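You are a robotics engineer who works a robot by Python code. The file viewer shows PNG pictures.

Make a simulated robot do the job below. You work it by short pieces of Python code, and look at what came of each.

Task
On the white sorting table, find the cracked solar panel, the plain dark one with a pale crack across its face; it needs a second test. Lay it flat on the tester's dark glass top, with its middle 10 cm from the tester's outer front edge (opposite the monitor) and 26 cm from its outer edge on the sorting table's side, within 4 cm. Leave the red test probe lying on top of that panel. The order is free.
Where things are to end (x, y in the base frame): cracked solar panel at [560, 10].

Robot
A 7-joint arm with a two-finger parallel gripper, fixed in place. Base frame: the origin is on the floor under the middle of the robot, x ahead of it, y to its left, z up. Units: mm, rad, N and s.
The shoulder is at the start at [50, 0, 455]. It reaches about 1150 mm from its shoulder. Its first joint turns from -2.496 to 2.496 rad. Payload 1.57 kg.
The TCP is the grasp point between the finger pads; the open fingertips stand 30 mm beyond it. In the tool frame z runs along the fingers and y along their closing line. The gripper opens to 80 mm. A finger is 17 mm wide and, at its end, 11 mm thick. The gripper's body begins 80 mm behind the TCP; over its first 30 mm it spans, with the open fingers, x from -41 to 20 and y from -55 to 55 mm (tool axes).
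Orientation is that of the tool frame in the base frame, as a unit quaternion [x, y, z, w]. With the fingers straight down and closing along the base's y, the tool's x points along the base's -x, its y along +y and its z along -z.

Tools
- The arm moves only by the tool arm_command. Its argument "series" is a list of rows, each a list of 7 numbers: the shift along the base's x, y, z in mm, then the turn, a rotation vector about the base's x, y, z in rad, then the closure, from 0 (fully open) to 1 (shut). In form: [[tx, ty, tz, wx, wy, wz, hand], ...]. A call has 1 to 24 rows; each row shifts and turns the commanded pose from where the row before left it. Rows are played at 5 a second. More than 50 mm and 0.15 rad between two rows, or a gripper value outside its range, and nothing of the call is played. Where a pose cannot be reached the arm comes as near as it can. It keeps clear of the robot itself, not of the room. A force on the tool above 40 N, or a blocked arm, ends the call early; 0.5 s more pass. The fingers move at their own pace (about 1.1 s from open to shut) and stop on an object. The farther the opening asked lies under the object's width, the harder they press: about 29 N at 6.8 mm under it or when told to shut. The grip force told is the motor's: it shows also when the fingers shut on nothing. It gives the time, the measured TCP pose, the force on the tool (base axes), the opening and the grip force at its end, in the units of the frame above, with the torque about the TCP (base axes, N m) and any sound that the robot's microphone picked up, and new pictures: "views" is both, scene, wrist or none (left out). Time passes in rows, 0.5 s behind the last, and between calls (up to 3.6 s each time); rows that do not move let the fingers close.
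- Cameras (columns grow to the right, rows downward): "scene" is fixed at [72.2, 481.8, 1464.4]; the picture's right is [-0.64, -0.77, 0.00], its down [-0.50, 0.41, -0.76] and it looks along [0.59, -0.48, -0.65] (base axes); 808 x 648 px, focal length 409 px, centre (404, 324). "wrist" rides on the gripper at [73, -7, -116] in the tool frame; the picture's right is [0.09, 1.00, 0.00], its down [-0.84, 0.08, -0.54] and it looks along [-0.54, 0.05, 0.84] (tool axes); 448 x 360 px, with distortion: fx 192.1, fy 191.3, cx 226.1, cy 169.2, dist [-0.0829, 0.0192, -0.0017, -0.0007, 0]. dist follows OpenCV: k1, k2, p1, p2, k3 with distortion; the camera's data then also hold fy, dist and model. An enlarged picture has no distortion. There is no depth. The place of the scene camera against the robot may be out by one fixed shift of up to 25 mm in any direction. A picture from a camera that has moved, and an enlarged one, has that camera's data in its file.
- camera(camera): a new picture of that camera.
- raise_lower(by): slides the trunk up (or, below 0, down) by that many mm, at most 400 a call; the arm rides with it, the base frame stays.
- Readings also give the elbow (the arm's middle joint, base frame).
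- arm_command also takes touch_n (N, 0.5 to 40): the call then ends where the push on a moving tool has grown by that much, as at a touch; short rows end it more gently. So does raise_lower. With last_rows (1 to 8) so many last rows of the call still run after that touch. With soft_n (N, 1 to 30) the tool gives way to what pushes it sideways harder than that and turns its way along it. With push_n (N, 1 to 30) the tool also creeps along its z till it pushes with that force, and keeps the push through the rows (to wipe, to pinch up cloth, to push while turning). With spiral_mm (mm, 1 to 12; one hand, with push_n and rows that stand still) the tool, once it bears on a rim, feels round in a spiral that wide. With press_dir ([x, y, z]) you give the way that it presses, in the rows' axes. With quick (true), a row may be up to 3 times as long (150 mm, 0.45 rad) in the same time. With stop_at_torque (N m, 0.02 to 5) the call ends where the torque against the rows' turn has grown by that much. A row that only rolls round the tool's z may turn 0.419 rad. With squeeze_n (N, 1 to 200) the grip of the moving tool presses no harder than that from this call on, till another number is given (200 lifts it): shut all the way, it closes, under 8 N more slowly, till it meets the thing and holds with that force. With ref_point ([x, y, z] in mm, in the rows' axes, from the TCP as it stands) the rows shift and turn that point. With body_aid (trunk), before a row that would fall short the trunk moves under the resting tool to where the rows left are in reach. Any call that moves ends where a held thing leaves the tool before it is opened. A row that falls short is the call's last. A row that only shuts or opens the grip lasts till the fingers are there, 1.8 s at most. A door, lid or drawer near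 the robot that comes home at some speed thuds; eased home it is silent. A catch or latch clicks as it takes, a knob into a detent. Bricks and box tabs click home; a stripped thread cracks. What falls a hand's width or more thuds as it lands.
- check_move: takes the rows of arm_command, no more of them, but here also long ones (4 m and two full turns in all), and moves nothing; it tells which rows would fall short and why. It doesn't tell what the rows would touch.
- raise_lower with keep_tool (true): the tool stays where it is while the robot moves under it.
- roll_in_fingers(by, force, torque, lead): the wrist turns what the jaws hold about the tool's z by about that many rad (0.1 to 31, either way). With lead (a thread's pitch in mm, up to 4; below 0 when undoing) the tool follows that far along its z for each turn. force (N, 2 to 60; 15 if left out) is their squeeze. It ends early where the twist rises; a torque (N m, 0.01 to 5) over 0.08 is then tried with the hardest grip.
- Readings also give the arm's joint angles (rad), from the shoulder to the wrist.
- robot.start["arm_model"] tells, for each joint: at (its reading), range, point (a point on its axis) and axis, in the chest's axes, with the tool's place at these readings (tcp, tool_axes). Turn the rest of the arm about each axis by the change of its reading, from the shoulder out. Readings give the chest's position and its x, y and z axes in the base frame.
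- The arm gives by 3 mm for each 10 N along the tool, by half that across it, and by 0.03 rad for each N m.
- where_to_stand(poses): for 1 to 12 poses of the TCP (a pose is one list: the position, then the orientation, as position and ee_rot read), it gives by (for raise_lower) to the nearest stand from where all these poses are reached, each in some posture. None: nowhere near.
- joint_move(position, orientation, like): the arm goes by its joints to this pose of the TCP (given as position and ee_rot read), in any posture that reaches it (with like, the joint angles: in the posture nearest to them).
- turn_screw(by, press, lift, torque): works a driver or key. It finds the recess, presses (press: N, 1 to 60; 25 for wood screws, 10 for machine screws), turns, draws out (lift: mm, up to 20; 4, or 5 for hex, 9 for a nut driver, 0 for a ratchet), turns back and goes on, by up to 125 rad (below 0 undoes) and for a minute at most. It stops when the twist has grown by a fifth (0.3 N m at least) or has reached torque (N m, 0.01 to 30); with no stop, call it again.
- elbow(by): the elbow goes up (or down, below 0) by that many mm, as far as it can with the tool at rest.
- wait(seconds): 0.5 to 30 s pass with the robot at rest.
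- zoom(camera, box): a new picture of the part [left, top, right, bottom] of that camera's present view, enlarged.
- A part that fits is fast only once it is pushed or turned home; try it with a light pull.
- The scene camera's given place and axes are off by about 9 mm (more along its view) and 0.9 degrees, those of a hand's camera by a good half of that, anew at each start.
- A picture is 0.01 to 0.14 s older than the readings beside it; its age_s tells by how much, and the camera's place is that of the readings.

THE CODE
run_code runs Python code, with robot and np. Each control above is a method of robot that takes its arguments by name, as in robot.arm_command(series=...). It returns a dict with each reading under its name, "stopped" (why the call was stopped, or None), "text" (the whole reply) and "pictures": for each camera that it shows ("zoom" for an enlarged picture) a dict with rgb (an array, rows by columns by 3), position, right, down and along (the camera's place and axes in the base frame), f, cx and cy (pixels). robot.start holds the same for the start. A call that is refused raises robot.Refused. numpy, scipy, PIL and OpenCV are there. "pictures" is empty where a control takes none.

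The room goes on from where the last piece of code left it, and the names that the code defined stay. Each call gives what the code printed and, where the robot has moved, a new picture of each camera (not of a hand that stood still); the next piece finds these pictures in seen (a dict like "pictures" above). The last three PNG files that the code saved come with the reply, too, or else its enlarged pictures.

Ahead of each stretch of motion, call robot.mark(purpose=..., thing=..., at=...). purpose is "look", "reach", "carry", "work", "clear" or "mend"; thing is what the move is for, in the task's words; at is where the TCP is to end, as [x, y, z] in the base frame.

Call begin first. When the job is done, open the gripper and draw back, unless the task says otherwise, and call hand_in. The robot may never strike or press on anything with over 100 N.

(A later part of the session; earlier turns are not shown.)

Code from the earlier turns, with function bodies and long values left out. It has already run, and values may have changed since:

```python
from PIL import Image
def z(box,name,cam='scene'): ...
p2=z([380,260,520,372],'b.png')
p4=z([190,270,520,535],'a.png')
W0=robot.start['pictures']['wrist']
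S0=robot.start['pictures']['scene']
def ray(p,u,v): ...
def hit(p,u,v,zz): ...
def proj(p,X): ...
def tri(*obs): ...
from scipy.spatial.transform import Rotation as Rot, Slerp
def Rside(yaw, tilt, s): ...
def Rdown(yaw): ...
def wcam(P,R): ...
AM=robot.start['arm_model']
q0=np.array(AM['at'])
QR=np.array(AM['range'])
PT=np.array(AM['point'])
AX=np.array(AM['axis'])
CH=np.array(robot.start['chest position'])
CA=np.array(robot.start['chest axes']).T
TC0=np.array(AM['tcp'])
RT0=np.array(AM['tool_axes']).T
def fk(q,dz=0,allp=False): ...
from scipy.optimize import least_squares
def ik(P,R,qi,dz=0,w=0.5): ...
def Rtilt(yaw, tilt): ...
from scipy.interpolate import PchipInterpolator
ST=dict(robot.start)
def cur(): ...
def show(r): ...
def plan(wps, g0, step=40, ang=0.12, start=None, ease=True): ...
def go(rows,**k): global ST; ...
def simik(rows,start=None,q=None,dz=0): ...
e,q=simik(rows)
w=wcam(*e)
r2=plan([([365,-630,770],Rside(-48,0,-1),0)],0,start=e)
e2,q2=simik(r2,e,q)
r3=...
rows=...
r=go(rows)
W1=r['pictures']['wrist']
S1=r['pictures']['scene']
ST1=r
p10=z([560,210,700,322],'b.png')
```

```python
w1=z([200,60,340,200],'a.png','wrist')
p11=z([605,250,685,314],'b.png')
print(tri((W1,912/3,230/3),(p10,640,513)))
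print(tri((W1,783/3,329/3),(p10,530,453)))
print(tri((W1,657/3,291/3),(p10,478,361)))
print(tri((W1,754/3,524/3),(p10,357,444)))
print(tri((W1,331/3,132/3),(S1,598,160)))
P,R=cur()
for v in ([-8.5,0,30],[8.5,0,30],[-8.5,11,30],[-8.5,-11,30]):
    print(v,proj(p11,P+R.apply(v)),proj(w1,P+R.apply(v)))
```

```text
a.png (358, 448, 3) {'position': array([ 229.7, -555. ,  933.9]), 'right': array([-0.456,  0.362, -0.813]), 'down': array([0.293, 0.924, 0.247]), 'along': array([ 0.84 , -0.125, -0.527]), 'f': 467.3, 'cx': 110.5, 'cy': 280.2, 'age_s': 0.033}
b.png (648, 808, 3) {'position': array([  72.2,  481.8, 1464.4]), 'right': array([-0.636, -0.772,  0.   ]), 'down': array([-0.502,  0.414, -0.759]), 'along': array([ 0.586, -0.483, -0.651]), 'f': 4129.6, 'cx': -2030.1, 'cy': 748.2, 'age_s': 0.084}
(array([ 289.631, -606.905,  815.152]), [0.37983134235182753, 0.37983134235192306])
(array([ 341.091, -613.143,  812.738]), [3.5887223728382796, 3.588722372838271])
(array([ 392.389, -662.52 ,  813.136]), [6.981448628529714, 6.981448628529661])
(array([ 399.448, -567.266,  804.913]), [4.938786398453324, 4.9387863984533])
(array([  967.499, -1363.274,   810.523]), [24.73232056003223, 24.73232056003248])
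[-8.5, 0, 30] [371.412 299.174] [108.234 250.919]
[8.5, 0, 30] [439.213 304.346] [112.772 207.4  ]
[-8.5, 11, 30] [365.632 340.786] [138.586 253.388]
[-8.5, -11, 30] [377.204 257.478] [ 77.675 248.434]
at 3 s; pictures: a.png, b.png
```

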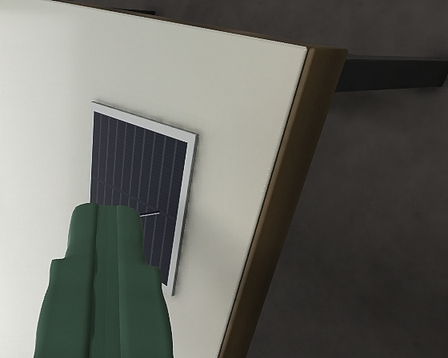

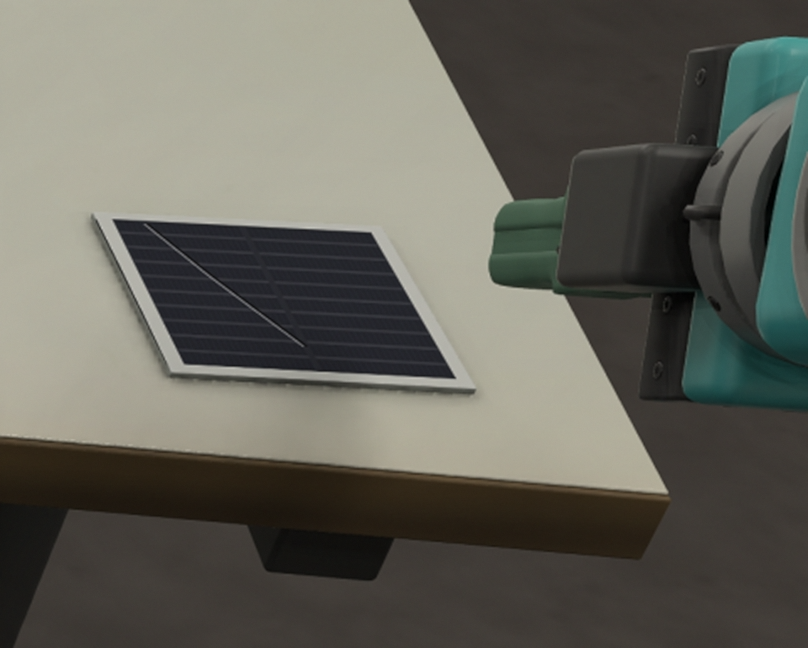

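```python
im=Image.fromarray(w1['rgb']).resize((448*3,358*3),Image.BICUBIC);im.save('a.png')
Image.fromarray(W0['rgb']).resize((1344,1080),Image.BICUBIC).save('b.png')
p12=z([420,290,620,450],'c.png')
```

```text
c.png (648, 808, 3) {'position': array([  72.2,  481.8, 1464.4]), 'right': array([-0.636, -0.772,  0.   ]), 'down': array([-0.502,  0.414, -0.759]), 'along': array([ 0.586, -0.483, -0.651]), 'f': 1651.8, 'cx': -64.6, 'cy': 138.2, 'age_s': 0.084}
at 3 s; pictures: a.png, b.png, c.png
```

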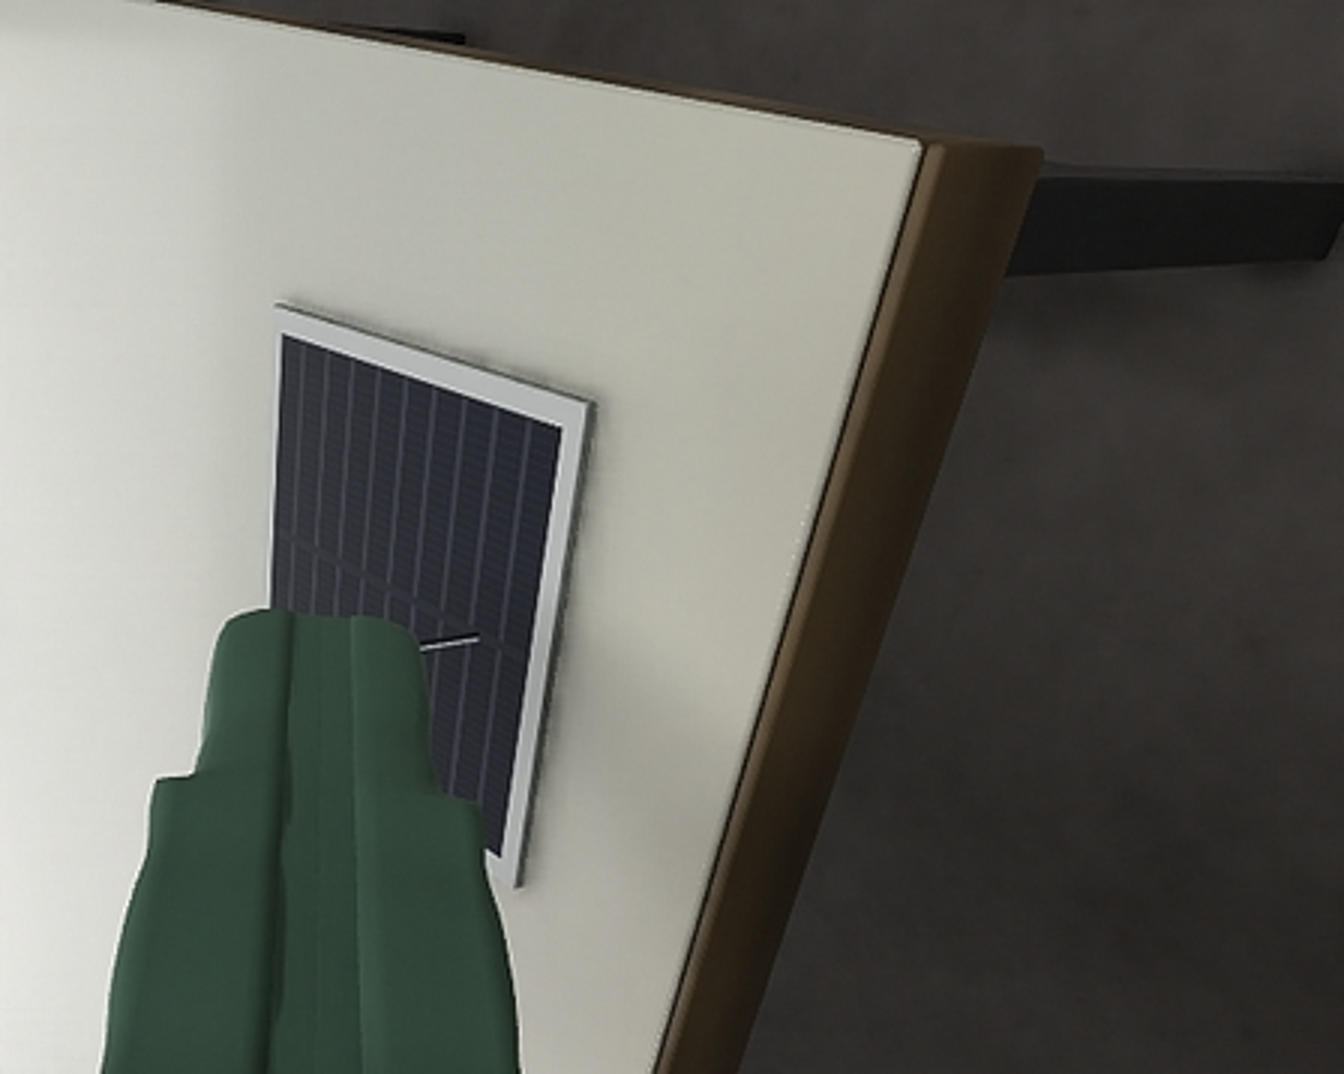

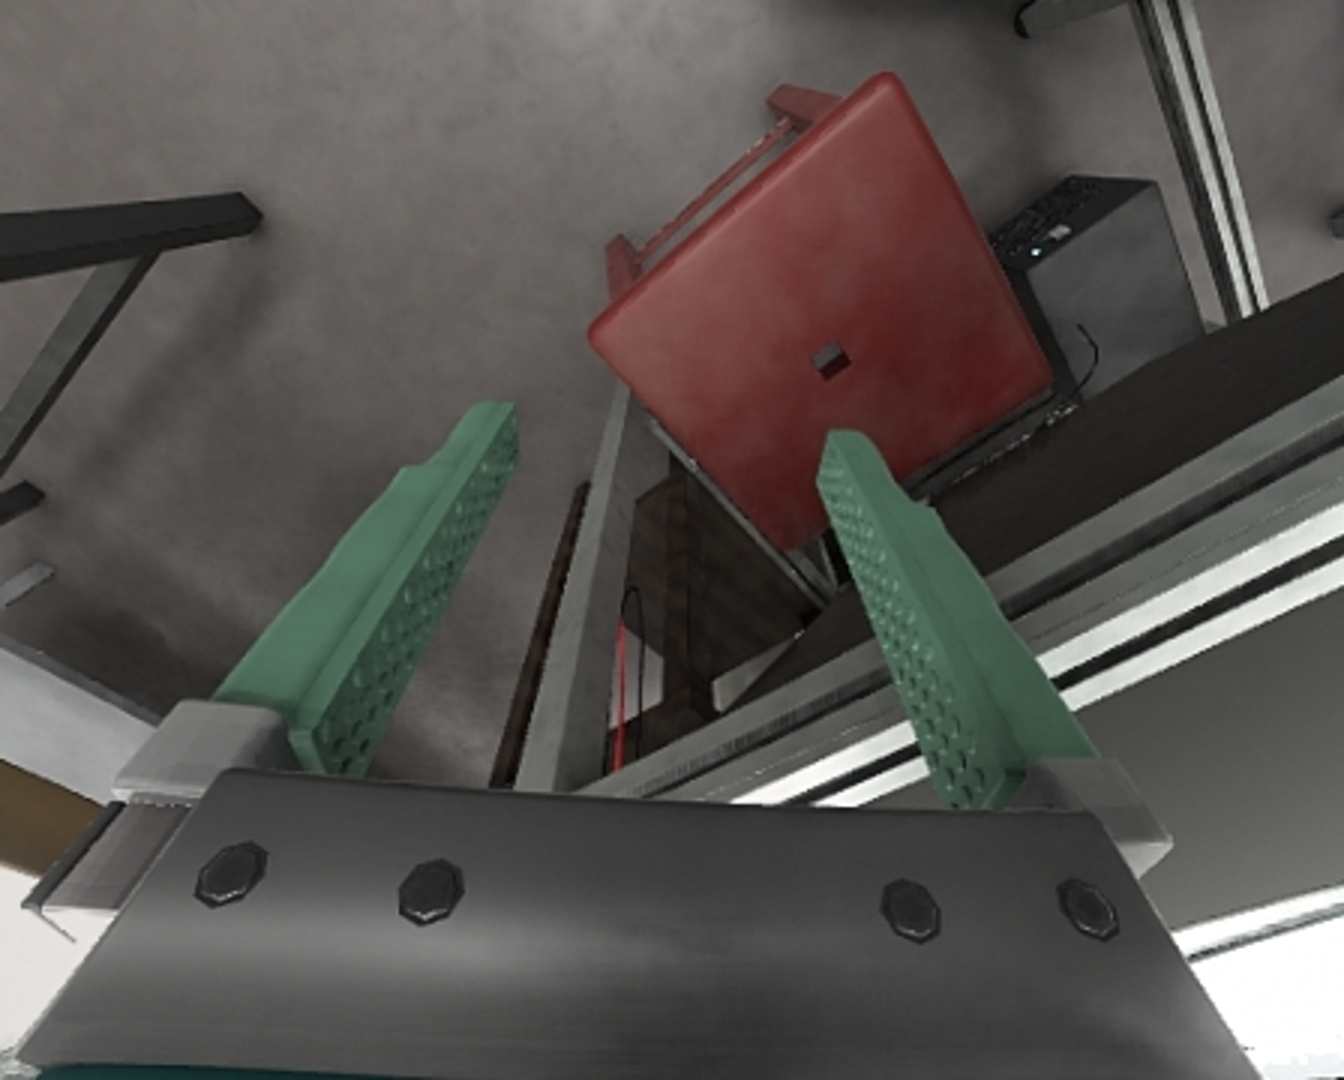

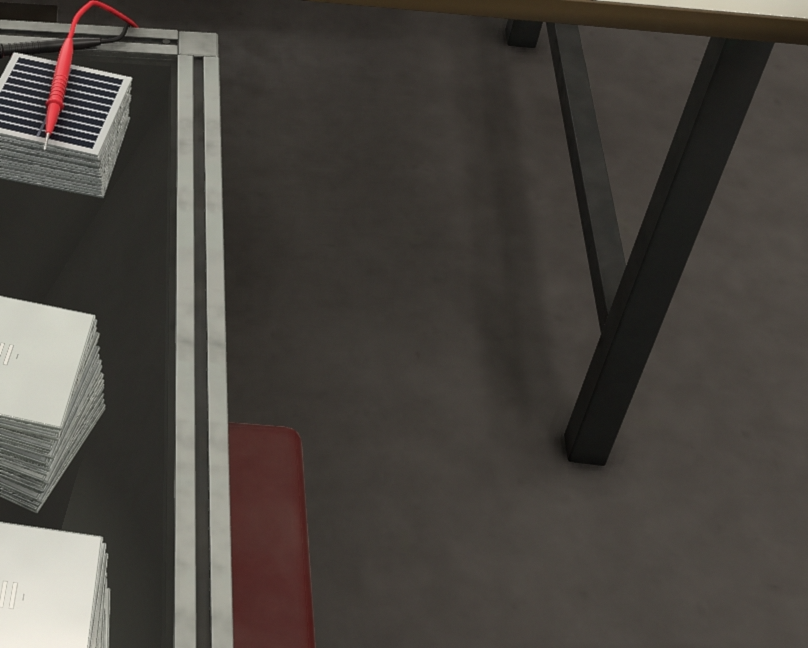

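```python
def pose(r): return np.array(r['position'],float),Rot.from_quat(r['ee_rot'])
PO0=pose(robot.start);PO1=pose(ST1)
def fixcam(p,x):
    # x[0:6] scene shift, turn ; x[6:12] wrist shift, turn (camera axes)
    q={k:v for k,v in p.items() if k!='rgb'}
    sc=np.linalg.norm(np.array(p['position'])-S0['position'])<1
    M=np.c_[p['right'],p['down'],p['along']]
    a=x[0:6] if sc else x[6:12]
    q['position']=np.array(p['position'])+M@a[:3]
    M2=M@Rot.from_rotvec(np.radians(a[3:6])).as_matrix()
    q['right'],q['down'],q['along']=M2.T
    return q
OBS=[ # name, cam, u, v, sigma(px)
('tc',p11,667,492,4),('tc',w1,921/3,143/3,1),
('nr',p11,475,389,3),('nr',w1,590/3,404/3,1),
('fr',p11,382,227,3),('fr',w1,277/3,306/3,1),
('nl',p11,171,372,3),('nl',w1,515/3,885/3,1),
('fl',p11,92,213,3),
('tf',S1,598,160,1),('tf',W1,331/3,132/3,1),
('f1',p12,569,460,3),('f1',W0,262/3,215/3,1),('f1',W1,1070/3,278/3,1),
('f2',p12,606,464,3),('f2',W0,243/3,193/3,1),('f2',W1,1077/3,251/3,1),
('A',p4,694,68,2),('B',p4,708,644,4),('C',p4,297,46,2),
]
FIX=[(PO0[0]+PO0[1].apply([0,49,29]),p2,655,582,6),(PO1[0]+PO1[1].apply([-7,0,30]),p11,490,245,6),
(PO1[0]+PO1[1].apply([7.5,0,30]),w1,322/3,614/3,2),
(PO0[0]+PO0[1].apply([7.5,-40,30]),W0,516/3,403/3,1),(PO0[0]+PO0[1].apply([7.5,40,30]),W0,829/3,431/3,1)]
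def solve(extra=None,verbose=True):
    names=sorted({o[0] for o in OBS})
    X0=[]
    for n in names:
        o=[o for o in OBS if o[0]==n][0]; X0.append(hit(o[1],o[2],o[3],0 if n in('f1','f2') else 790))
    def f(v):
        x=v[:12];X=dict(zip(names,v[12:].reshape(-1,3)));res=[]
        for n,c,u,vv,s in OBS: res+=list((proj(fixcam(c,x),X[n])-[u,vv])/s)
        for Pt,c,u,vv,s in FIX: res+=list((proj(fixcam(c,x),Pt)-[u,vv])/s)
        res+=list(x/np.array([15,15,18,.6,.6,.6,3,3,4,.4,.4,.4]))
        res+=[X['f1'][2]/2,X['f2'][2]/2,(X['tf'][2]-X['tc'][2])/2]
        res+=[(X[k][2]-X['tc'][2]-2.5)/.7 for k in('nr','fr','nl','fl')]
        res+=[(X[k][2]-X['A'][2])/1 for k in('B','C')]
        e1=X['B']-X['A'];e1/=np.linalg.norm(e1);e2=X['C']-X['A'];e2/=np.linalg.norm(e2)
        res+=list(((X['A']+260*e1+100*e2)[:2]-[560,10])/5)
        if extra: res+=extra(x,X)
        return np.array(res)
    s=least_squares(f,np.r_[np.zeros(12),np.ravel(X0)],x_scale='jac')
    X=dict(zip(names,s.x[12:].reshape(-1,3)));cov=np.linalg.inv(s.jac.T@s.jac);sd=np.sqrt(np.diag(cov))
    if verbose:
        print('cost',s.cost,'x',s.x[:12]);print(s.fun.round(1))
        for i,n in enumerate(names):print(n,X[n].round(1),sd[12+3*i:15+3*i].round(1))
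    return s.x[:12],X
xc,X=solve()
print([np.linalg.norm(X[a]-X[b]).round(1) for a,b in(('nr','fr'),('fr','fl'),('fl','nl'),('nl','nr'))])
zt=X['tc'][2]
E=hit(fixcam(p11,xc),0,435,zt);print(E,np.degrees(np.arctan2(*(E-X['tc'])[1::-1])),np.degrees(np.arctan2(*(X['nl']-X['nr'])[1::-1])))
```

```text
cost 10.857609754091374 x [ 9.455  4.989 11.344 -0.302 -1.28   0.109  2.507  1.775  9.684  0.576
 -0.242  0.181]
[-0.1  0.   0.  -0.   0.1 -0.1 -0.   0.  -0.2  0.2  0.  -0.1  0.2  0.1
 -0.2  0.1 -0.  -0.  -0.3  0.3 -0.3 -0.2  0.3 -0.1  0.7 -0.4 -0.6 -0.1
 -0.7 -0.2 -0.5 -0.3  0.4 -0.1 -0.  -0.  -0.   0.   0.  -0.   0.4  0.1
  0.3 -0.4 -0.4  0.1  1.6  0.4 -0.6 -0.2  0.6  0.3  0.6 -0.5 -2.1  0.2
  0.8  0.6  2.4  1.4 -0.6  0.5  0.  -0.   0.  -0.1  0.2 -0.2  0.   0.
 -0.  -0.1 -0.1]
A [ 672.2 -245.2  753.5] [4.  4.4 5.2]
B [220.7 207.6 753.5] [4.2 4.5 5.3]
C [1004.8   86.3  753.5] [7.5 4.9 5.3]
f1 [ 537.6 -756.2    0.1] [3.6 4.5 2. ]
f2 [ 511.6 -780.8   -0.1] [3.6 4.5 2. ]
fl [ 477.6 -622.7  781.2] [1.8 2.4 1.4]
fr [ 421.1 -678.1  781.4] [1.6 1.3 1.3]
nl [ 421.9 -567.5  781.1] [1.3 0.8 1.1]
nr [ 365.6 -622.7  781.2] [1.3 0.9 1.3]
tc [ 312.  -619.9  778.7] [1.1 0.9 1.2]
tf [ 1015.6 -1406.9   778.8] [11.4 14.   2.3]
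[np.float64(78.4), np.float64(79.2), np.float64(78.4), np.float64(78.9)]
[ 437.111 -509.052  778.725] 41.52202192453654 44.43616192735523
at 3 s; pictures: none, as the robot has not moved
```

```python
Rd=Rside(-47,35,-1)
tip=np.array([0,10,28.])
Pc=np.array([427,-629,781.])-Rd.apply(tip)
Pa=Pc+[0,0,19]
rows=plan([(Pa,Rd,1.0)],1.0,step=25)
print(Pa,len(rows),robot.check_move(series=rows)['text'])
robot.mark(purpose='reach',thing='cracked solar panel',at=[float(v) for v in Pc])
r=go(rows)
W2=r['pictures']['wrist'];ST2=r
w2=z([170,60,330,220],'a.png','wrist');Image.fromarray(w2['rgb']).resize((448*3,358*3),Image.BICUBIC).save('a.png')
p13=z([605,250,685,314],'b.png')
```

```text
[ 415.269 -616.42   824.252] 5 every row is in reach
t 5.5 | position [413.7, -618.2, 822.1] | ee_rot [-0.323, 0.825, -0.431, 0.171] | force [0.3, 0.5, -0.6] | ft_torque [0.01, 0.02, 0.0] | gripper_width 0.1 | finger_force 22.8 | joint angles [0.541, 0.084, 0.387, 0.267, -0.665, 0.241, -1.67] | stopped None | trunk travel left (down, up) [-175.0, 35.0] | 
a.png (358, 448, 3) {'position': array([ 298.2, -601.2,  894.6]), 'right': array([-0.452,  0.355, -0.818]), 'down': array([0.279, 0.928, 0.248]), 'along': array([ 0.847, -0.116, -0.519]), 'f': 410.9, 'cx': 169.2, 'cy': 245.3, 'age_s': 0.018}
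b.png (648, 808, 3) {'position': array([  72.2,  481.8, 1464.4]), 'right': array([-0.636, -0.772,  0.   ]), 'down': array([-0.502,  0.414, -0.759]), 'along': array([ 0.586, -0.483, -0.651]), 'f': 4129.6, 'cx': -2030.1, 'cy': 748.2, 'age_s': 0.069}
at 6 s; pictures: scene, wrist, a.png, b.png
```

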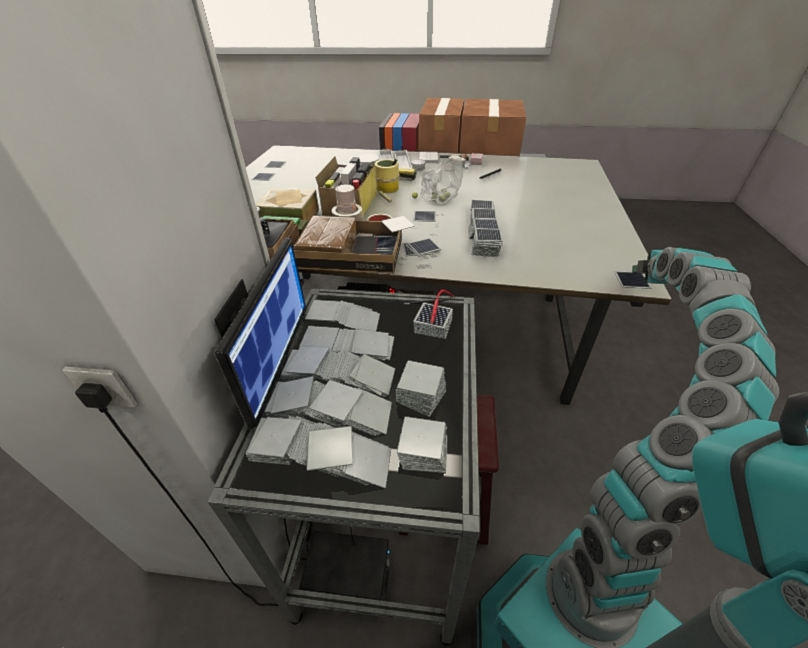

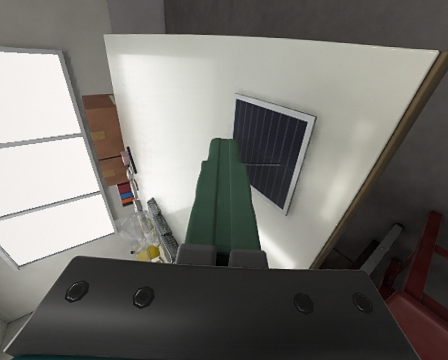

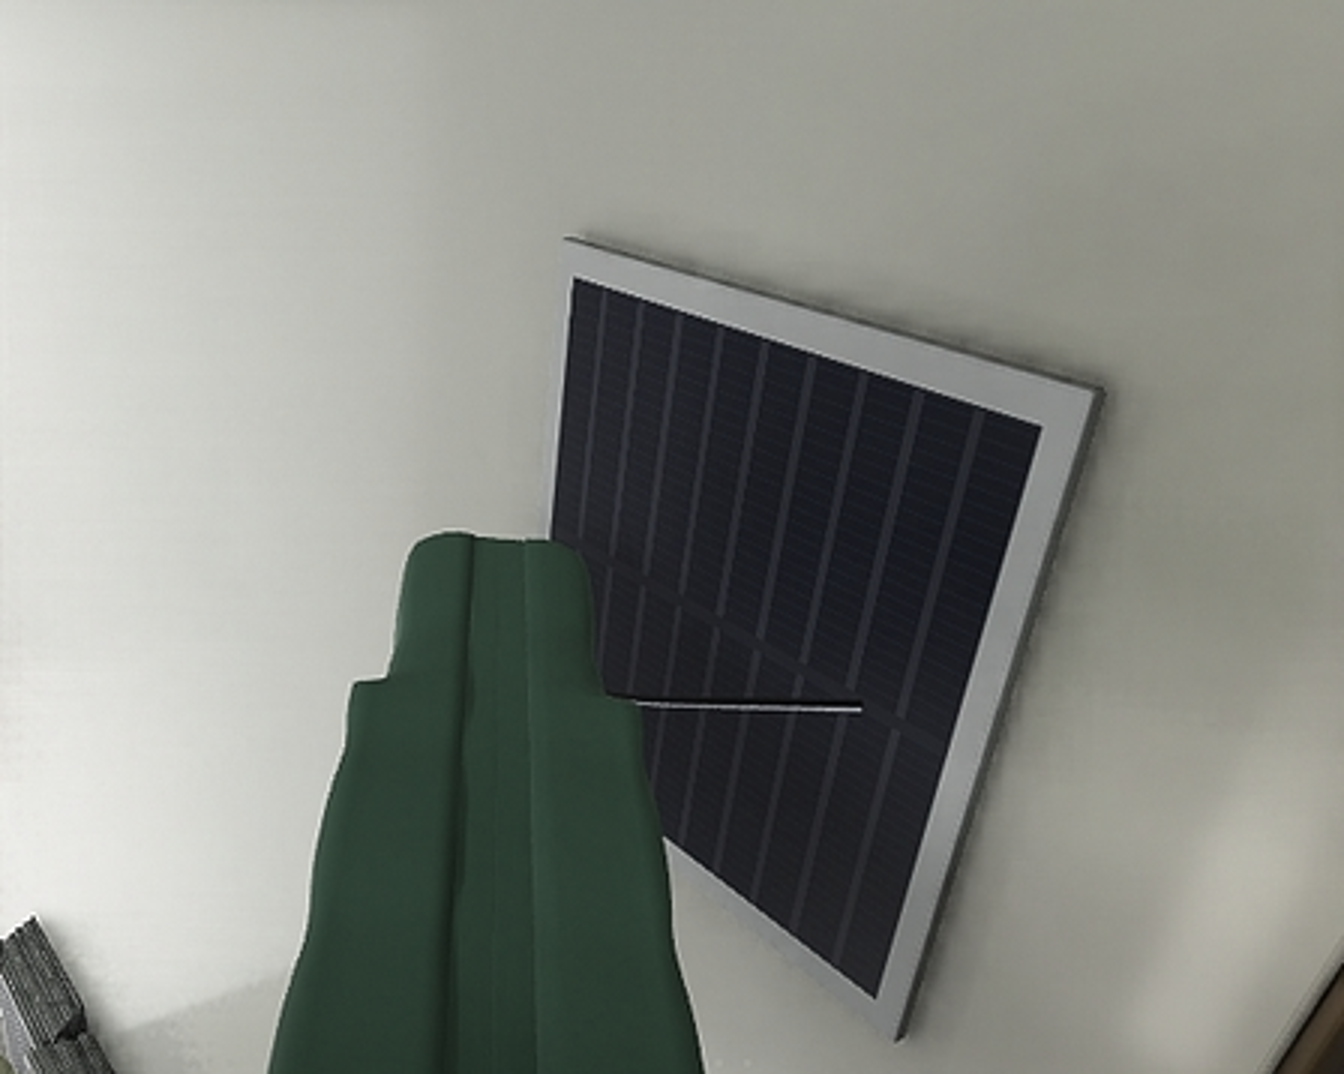

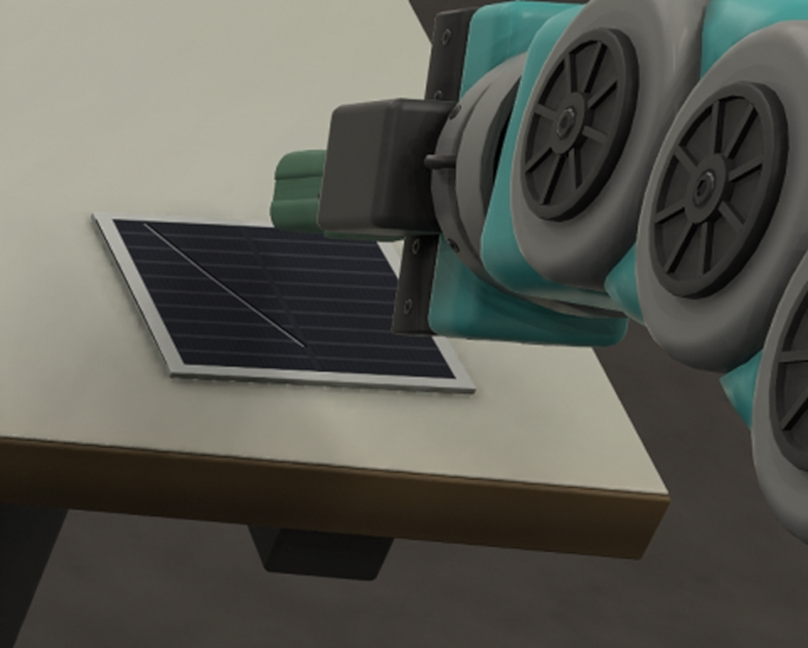

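```python
PO2=pose(ST2)
OBS+=[('nr',w2,1094/3,391/3,1),('fr',w2,564/3,238/3,1),('nl',w2,895/3,1038/3,1),('tc',W2,437.5,51.5,1.2),('tf',W2,104.5,34.5,1.2)]
FIX+=[(PO2[0]+PO2[1].apply([-7,0,30]),p13,273,192,6)]
xc,X=solve()
print([np.linalg.norm(X[a]-X[b]).round(1) for a,b in(('nr','fr'),('fr','fl'),('fl','nl'),('nl','nr'))])
F=FIX;FIX=[f[:4]+(f[4]*(5 if f[1]['f']<1000 else 1),) for f in F]
xc2,X2=solve();FIX=F
print([np.linalg.norm(X2[a]-X2[b]).round(1) for a,b in(('nr','fr'),('fr','fl'),('fl','nl'),('nl','nr'))])
print(PO2[0]+PO2[1].apply(tip))
```

```text
cost 12.703880835035577 x [ 7.606  6.076 12.817 -0.287 -1.179  0.059  2.558  2.193  8.343  0.676
 -0.25   0.118]
[ 0.   0.3 -0.6  0.3 -0.1 -0.  -0.2 -0.2 -0.4 -0.2  0.1 -0.5 -0.1  0.2
  0.2 -0.1 -0.   0.  -0.3  0.3  0.2 -0.2  0.4 -0.1  0.7 -0.4 -0.6 -0.1
 -0.6 -0.2 -0.4 -0.3  0.3 -0.  -0.  -0.  -0.   0.   0.  -0.   0.1  0.1
  0.2  0.2 -0.1  0.   0.4 -0.3 -0.6 -0.   0.4 -0.1  0.5 -0.6 -0.4  0.2
  2.1  0.5 -1.  -0.1  0.6  0.2  0.5  0.4  0.7 -0.5 -2.   0.1  0.9  0.7
  2.1  1.7 -0.6  0.3  0.  -0.1 -0.  -0.   0.4  0.2  0.   0.  -0.  -0.1
 -0.1]
A [ 672.2 -245.4  752.5] [3.9 4.3 5.1]
B [221.2 207.7 752.5] [4.  4.5 5.2]
C [1003.9   86.3  752.5] [7.4 4.7 5.2]
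f1 [ 536.5 -757.7    0.1] [3.  3.9 2. ]
f2 [ 510.5 -782.3   -0.1] [2.9 3.9 2. ]
fl [ 477.9 -623.5  780.4] [1.5 2.3 1.1]
fr [ 421.7 -679.5  780.6] [1.2 0.9 1. ]
nl [ 422.1 -567.5  780.5] [1.  0.7 0.9]
nr [ 365.9 -623.4  780.3] [1.  0.7 0.9]
tc [ 311.9 -620.4  777.9] [1.  0.7 0.9]
tf [ 1016.9 -1410.9   777.9] [10.6 12.6  2.1]
[np.float64(79.1), np.float64(79.3), np.float64(79.1), np.float64(79.3)]
cost 8.272086821630396 x [ 5.464  5.366 10.472 -0.328 -1.093  0.038  1.705  1.592  6.404  0.683
 -0.206  0.187]
[ 0.4  0.4 -0.2  0.2  0.2 -0.   0.  -0.1 -0.3 -0.4  0.1 -0.5  0.   0.1
  0.3  0.2 -0.   0.  -0.3  0.4  0.  -0.2  0.3 -0.1  0.7 -0.4 -0.6 -0.2
 -0.7 -0.2 -0.4 -0.4  0.4 -0.1 -0.  -0.  -0.   0.   0.  -0.  -0.   0.1
  0.2  0.3 -0.2 -0.2  0.1 -0.2 -0.7  0.   0.4 -0.2 -0.3 -0.2  0.1  0.3
  0.7  0.4 -0.2  0.2 -0.2  0.5  0.4  0.4  0.6 -0.5 -1.8  0.1  0.6  0.5
  1.6  1.7 -0.5  0.5  0.  -0.  -0.1 -0.1  0.2  0.2  0.   0.  -0.  -0.1
 -0. ]
A [ 672.3 -245.4  752.5] [3.9 4.3 5.1]
B [220.8 208.9 752.5] [4.  4.5 5.2]
C [1004.3   87.   752.5] [7.4 4.8 5.2]
f1 [ 534.5 -757.9    0.1] [3.1 4.  2. ]
f2 [ 508.5 -782.5   -0.1] [3.1 4.1 2. ]
fl [ 477.1 -623.8  781.2] [1.7 2.7 1.5]
fr [ 420.9 -680.5  781.4] [1.4 1.8 1.4]
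nl [ 421.3 -567.9  781.3] [1.2 1.6 1.4]
nr [ 364.8 -624.1  781.1] [1.2 1.6 1.4]
tc [ 310.5 -621.1  778.7] [1.2 1.7 1.4]
tf [ 1015.6 -1412.1   778.5] [10.8 12.8  2.3]
[np.float64(79.5), np.float64(79.8), np.float64(78.9), np.float64(79.7)]
[ 425.541 -630.822  797.924]
at 6 s; pictures: none, as the robot has not moved
```

```python
robot.mark(purpose='reach',thing='cracked solar panel',at=[414,-618,804])
rows=[[0,0,-5,0,0,0,1]]*2+[[0,0,-1.0,0,0,0,1]]*18
r=go(rows,touch_n=2.5)
print(r['text'])
print(cur()[0]+cur()[1].apply(tip))
w3=z([170,60,330,220],'a.png','wrist');Image.fromarray(w3['rgb']).resize((448*2,358*2),Image.BICUBIC).save('a.png')
```

```text
t 8.6 | position [412.9, -617.9, 807.0] | ee_rot [-0.323, 0.825, -0.431, 0.171] | force [0.3, 0.0, 1.6] | ft_torque [-0.02, -0.01, 0.02] | gripper_width 0.1 | finger_force 22.8 | joint angles [0.576, 0.084, 0.387, 0.286, -0.684, 0.222, -1.646] | stopped stopped in row 13: the force on the tool changed by as much as was asked; the commanded pose now lies on the row's line, as far along as the tool got | trunk travel left (down, up) [-175.0, 35.0] | 
t: 8.6
position: [412.9, -617.9, 807.0]
ee_rot: [-0.323, 0.825, -0.431, 0.171]
force: [0.3, 0.0, 1.6]
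ft_torque: [-0.02, -0.01, 0.02]
gripper_width: 0.1
finger_force: 22.8
joint angles: [0.576, 0.084, 0.387, 0.286, -0.684, 0.222, -1.646]
elbow: [112.1, -280.7, 958.1]
joints allow a turn about the tool's z of: [5.236, -1.396]
trunk travel left (down, up): [-175.0, 35.0]
chest position: [0.7, -0.4, 539.7]
chest axes: [[1.0, -0.0001, -0.0002], [0.0001, 1.0, 0.0012], [0.0002, -0.0012, 1.0]]
stopped in row 13: the force on the tool changed by as much as was asked; the commanded pose now lies on the row's line, as far along as the tool got
[ 424.741 -630.522  782.824]
a.png (358, 448, 3) {'position': array([ 297.4, -600.2,  877.4]), 'right': array([-0.453,  0.352, -0.819]), 'down': array([0.279, 0.928, 0.246]), 'along': array([ 0.847, -0.117, -0.518]), 'f': 410.9, 'cx': 169.2, 'cy': 245.3, 'age_s': 0.029}
at 9 s; pictures: scene, wrist, a.png
```

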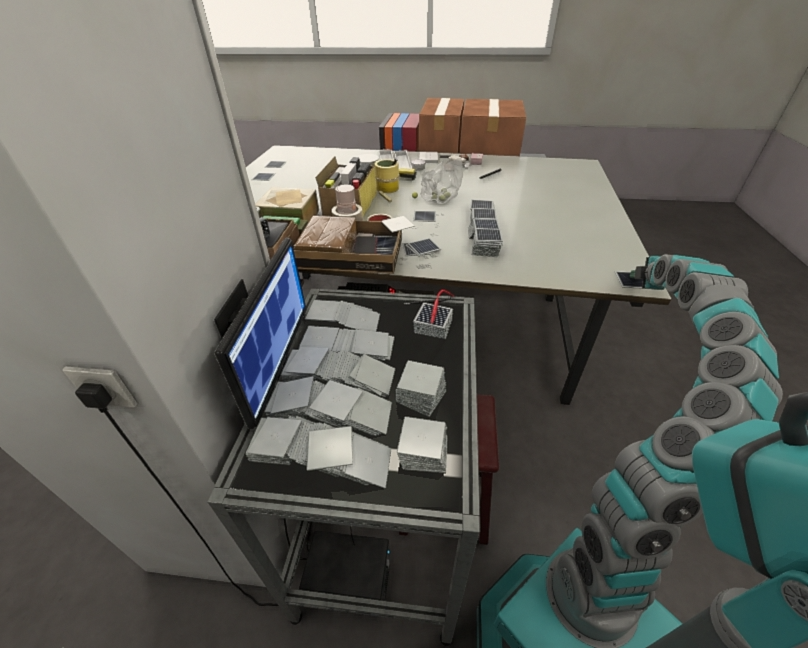

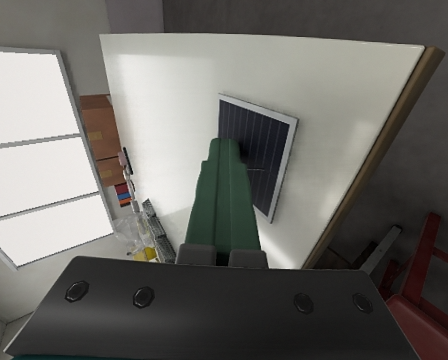

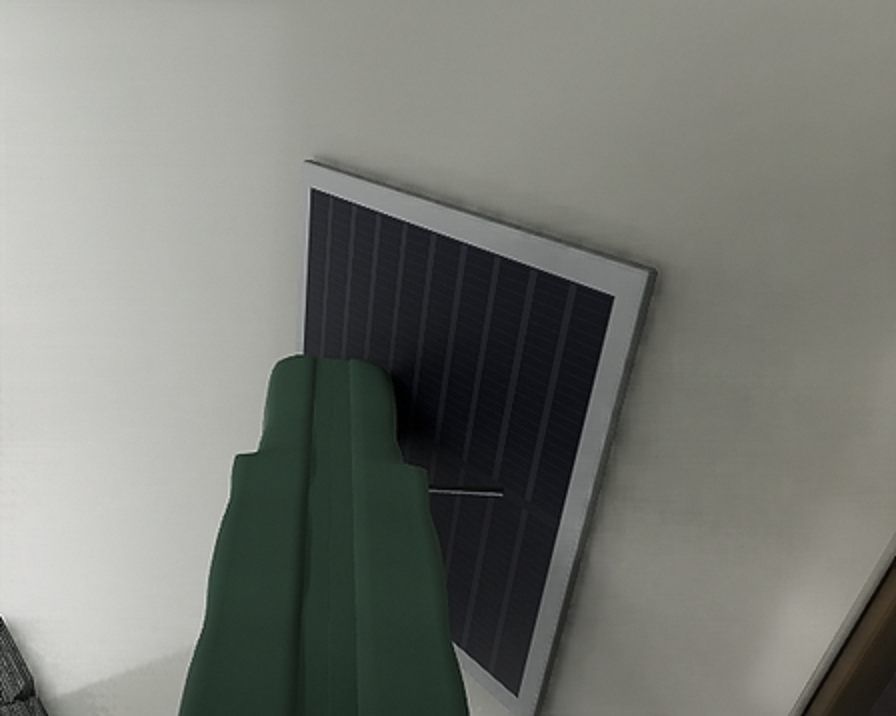

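```python
n=np.array([-0.675,0.738,0])
robot.mark(purpose='work',thing='cracked solar panel',at=[float(v) for v in cur()[0]+63*n])
d=[0,2,4,6,7,7,7,7,7,7,5,3,1]
print(sum(d))
rows=[[float(n[0]*a),float(n[1]*a),0,0,0,0,1] for a in d]
r=go(rows,push_n=4,press_dir=[0,0,-1])
print(r['text'])
W4=r['pictures']['wrist'];ST4=r
w4=z([170,60,350,240],'a.png','wrist');Image.fromarray(w4['rgb']).resize((448*3,358*3),Image.BICUBIC).save('a.png')
p14=z([605,255,685,319],'b.png')
```

```text
63
t 11.6 | position [369.9, -569.4, 806.1] | ee_rot [-0.325, 0.825, -0.43, 0.17] | force [1.2, -0.3, 5.1] | ft_torque [-0.08, -0.09, 0.01] | gripper_width 0.1 | finger_force 22.4 | joint angles [0.74, 0.031, 0.358, 0.37, -0.742, 0.194, -1.534] | stopped None | trunk travel left (down, up) [-175.0, 35.0] | 
t: 11.6
position: [369.9, -569.4, 806.1]
ee_rot: [-0.325, 0.825, -0.43, 0.17]
force: [1.2, -0.3, 5.1]
ft_torque: [-0.08, -0.09, 0.01]
gripper_width: 0.1
finger_force: 22.4
joint angles: [0.74, 0.031, 0.358, 0.37, -0.742, 0.194, -1.534]
elbow: [63.7, -242.2, 980.0]
joints allow a turn about the tool's z of: [5.585, -1.571]
trunk travel left (down, up): [-175.0, 35.0]
chest position: [0.5, -0.1, 539.7]
chest axes: [[1.0, 0.0, 0.0003], [0.0, 1.0, 0.0007], [-0.0003, -0.0007, 1.0]]
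a.png (358, 448, 3) {'position': array([ 255.4, -553.7,  877.1]), 'right': array([-0.454,  0.354, -0.818]), 'down': array([0.278, 0.928, 0.247]), 'along': array([ 0.846, -0.115, -0.52 ]), 'f': 361.6, 'cx': 154.9, 'cy': 217.7, 'age_s': 0.04}
b.png (648, 808, 3) {'position': array([  72.2,  481.8, 1464.4]), 'right': array([-0.636, -0.772,  0.   ]), 'down': array([-0.502,  0.414, -0.759]), 'along': array([ 0.586, -0.483, -0.651]), 'f': 4129.6, 'cx': -2030.1, 'cy': 697.7, 'age_s': 0.124}
at 12 s; pictures: scene, wrist, a.png, b.png
```

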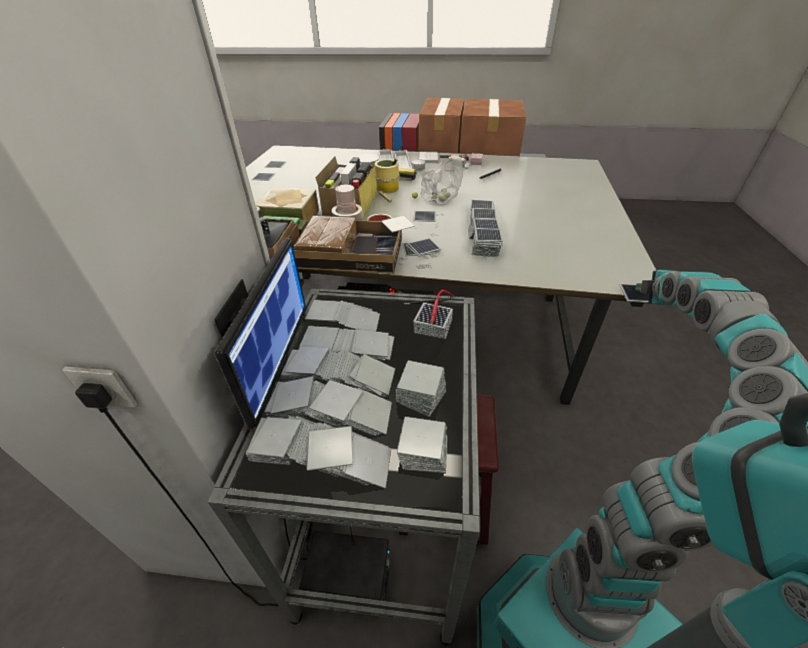

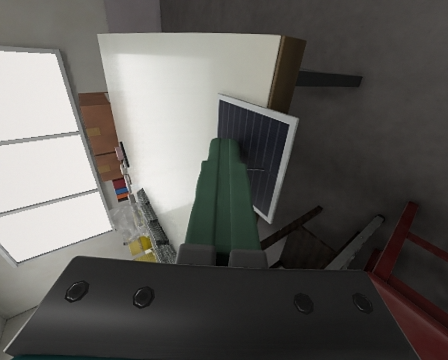

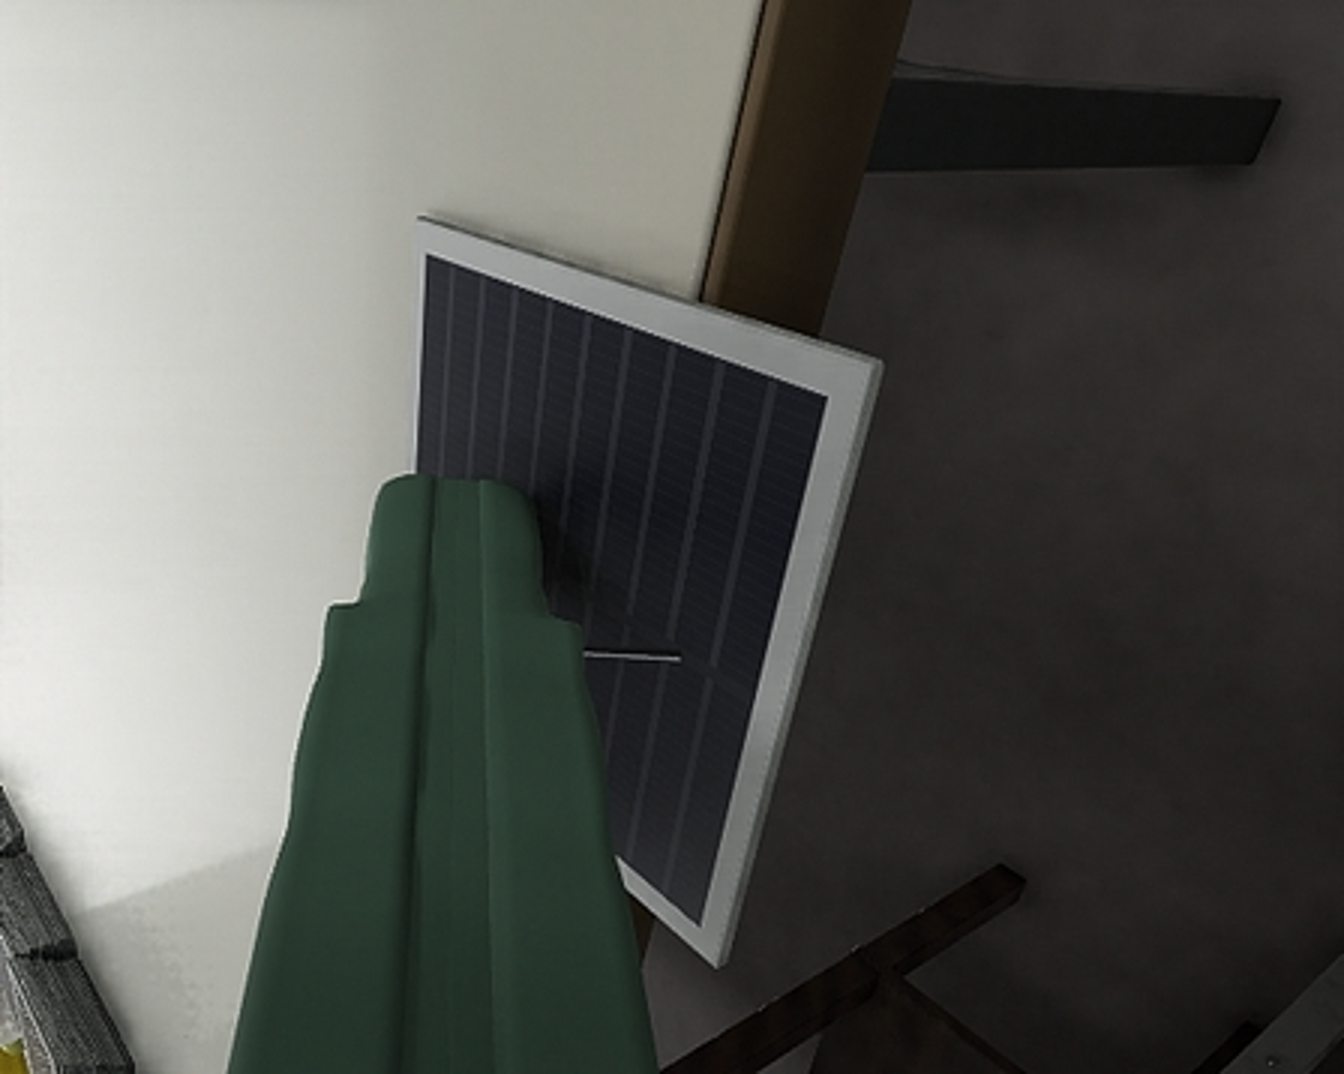

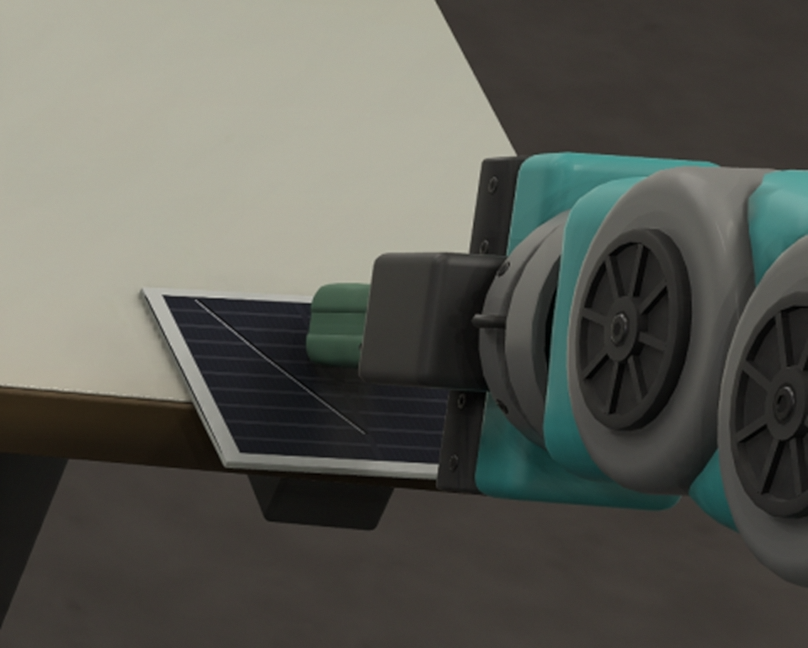

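```python
zp=781
c=fixcam(w4,xc)
nr=hit(c,875/3,364/3,zp);fr=hit(c,417/3,218/3,zp);nl=hit(c,717/3,967/3,zp)
ed=hit(c,700/3,299/3,zp-2.5);ed2=hit(c,765/3,0,zp-2.5)
print(nr,fr,nl,ed,ed2,np.linalg.norm(nr-fr),np.linalg.norm(nr-nl))
cs=fixcam(p14,xc);print(hit(cs,140,288,zp),hit(cs,226,464,zp),hit(cs,193,400,zp-2.5))
nE=np.array([-np.sin(np.radians(41.5)),np.cos(np.radians(41.5)),0])
print('overhang',(nr-ed)@nE,(nl-ed)@nE,'yaw',np.degrees(np.arctan2(*(fr-nr)[1::-1])))
mid=(nr+nl)/2;print(mid)
# thickness
for u,v in((885,367),):
    o,d=ray(c,u/3,v/3);t=((nr-o)[:2]@d[:2])/(d[:2]@d[:2]);print('bottom',o+t*d)
# finger profile in tool frame from picture, at tool x=+8
Pq,Rq=pose(ST4)
for u,v in((520,487),(540,520),(548,617),(580,627),(600,740),(618,855),(657,1070),(385,483),(358,602),(330,607),(295,775),(230,1070)):
    o,d=ray(c,u/3,v/3);o=Rq.inv().apply(o-Pq);d=Rq.inv().apply(d)
    print((u,v),(o+d*(7.5-o[0])/d[0]).round(1),(o+d*(-7.5-o[0])/d[0]).round(1))
```

```text
[ 322.242 -575.969  781.   ] [ 378.264 -631.717  781.   ] [ 378.123 -520.308  781.   ] [ 339.909 -593.888  778.5  ] [ 318.688 -612.719  778.5  ] 79.03314753986683 78.8728641573143
[ 435.616 -575.052  781.   ] [ 379.164 -518.426  781.   ] [ 400.505 -541.732  778.5  ]
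overhang 25.126904549361175 29.78640240858046 yaw -44.85918485542766
[ 350.183 -548.139  781.   ]
bottom [ 322.397 -575.575  779.558]
(520, 487) [ 7.5  8.4 30.6] [-7.5 11.5 65.8]
(540, 520) [ 7.5 10.6 20.4] [-7.5 14.3 53. ]
(548, 617) [ 7.5 10.1 -4.7] [-7.5 13.6 21.5]
(580, 627) [ 7.5 13.5 -6.4] [-7.5 17.9 19.4]
(600, 740) [  7.5  13.6 -27. ] [-7.5 18.1 -6.4]
(618, 855) [  7.5  13.5 -42.5] [ -7.5  17.9 -25.9]
(657, 1070) [  7.5  13.7 -62.8] [ -7.5  18.2 -51.3]
(385, 483) [  7.5 -10.1  28.2] [ -7.5 -11.7  62.7]
(358, 602) [  7.5 -10.9  -4.7] [ -7.5 -12.6  21.5]
(330, 607) [  7.5 -13.8  -6.3] [ -7.5 -16.3  19.6]
(295, 775) [  7.5 -13.6 -35.3] [ -7.5 -16.  -16.8]
(230, 1070) [  7.5 -13.6 -64.7] [ -7.5 -16.1 -53.7]
at 12 s; pictures: none, as the robot has not moved
```

```python
yawP=-45.5;h=np.array([np.cos(np.radians(yawP)),np.sin(np.radians(yawP)),0])
def wp(f,zz,t,g):
    R=Rside(yawP,t,-1);T=np.r_[mid[:2],zz]+h*f
    return (T-R.apply([0,0,30]),R,g)
P,R=cur();print((P+R.apply([0,0,30])-mid)@h,(P+R.apply([0,0,30]))[2])
wps=[wp(48,803,33,1),wp(-2,808,16,.8),wp(-17,792,4,.6),wp(-10,781.5,0,.6),wp(19,781,0,.6)]
rows=plan(wps,1.0,step=16,ang=0.09)
print(len(rows))
for rr in rows:
    P=P+rr[:3];R=Rot.from_rotvec(rr[3:6])*R;o=40*(1-rr[6])
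    a=P+R.apply([0,o+11,30]);b=P+R.apply([0,-o,30])
    print('lower',round((a-mid)@h),round(a[2]),'upper',round((b-mid)@h),round(b[2]))
print(robot.check_move(series=rows)['text'])
```

```text
53.57589008124731 788.9273586320684
11
lower 45 789 upper 51 798
lower 37 794 upper 44 805
lower 22 793 upper 30 809
lower 6 792 upper 14 812
lower -7 790 upper 1 815
lower -14 784 upper -7 816
lower -19 772 upper -14 811
lower -16 760 upper -15 803
lower -5 754 upper -5 797
lower 10 754 upper 10 797
lower 19 754 upper 19 797
every row is in reach
at 12 s; pictures: scene, wrist
```

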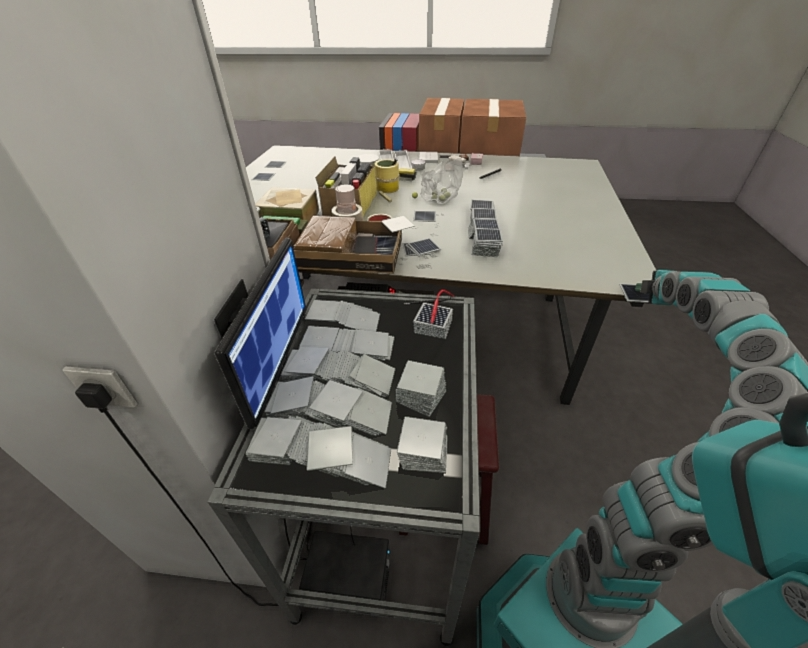

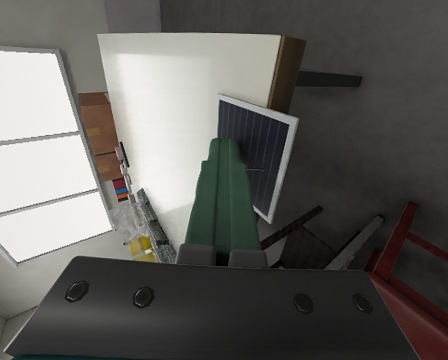

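```python
wps=[wp(50,805,33,1),wp(-2,812,16,.8),wp(-19,793,4,.6),wp(-10,782,0,.6),wp(19,781.5,0,.6)]
rows=plan(wps,1.0,step=15,ang=0.09)
robot.mark(purpose='reach',thing='cracked solar panel',at=[float(v) for v in wps[-1][0]])
r=go(rows);print(wps[-1][0],(cur()[1]*wps[-1][1].inv()).as_rotvec())
W5=r['pictures']['wrist'];ST5=r
w5=z([160,60,300,200],'a.png','wrist');Image.fromarray(w5['rgb']).resize((448*3,358*3),Image.BICUBIC).save('a.png')
p15=z([605,260,685,324],'b.png')
```

```text
t 14.6 | position [342.1, -541.6, 780.4] | ee_rot [-0.267, 0.656, -0.653, 0.268] | force [0.2, -0.1, 0.7] | ft_torque [0.05, 0.02, 0.01] | gripper_width 31.8 | finger_force 0.0 | joint angles [1.285, 0.033, 0.202, 0.595, -0.688, -0.274, -1.517] | stopped None | trunk travel left (down, up) [-175.0, 35.0] | 
[ 342.473 -540.293  781.5  ] [ 0.004  0.    -0.001]
a.png (358, 448, 3) {'position': array([ 208.7, -511.7,  787.7]), 'right': array([-0.066, -0.061, -0.996]), 'down': array([ 0.22 ,  0.973, -0.075]), 'along': array([ 0.973, -0.224, -0.05 ]), 'f': 474.7, 'cx': 213.5, 'cy': 280.6, 'age_s': 0.05}
b.png (648, 808, 3) {'position': array([  72.2,  481.8, 1464.4]), 'right': array([-0.636, -0.772,  0.   ]), 'down': array([-0.502,  0.414, -0.759]), 'along': array([ 0.586, -0.483, -0.651]), 'f': 4129.6, 'cx': -2030.1, 'cy': 647.2, 'age_s': 0.068}
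at 15 s; pictures: scene, wrist, a.png, b.png
```

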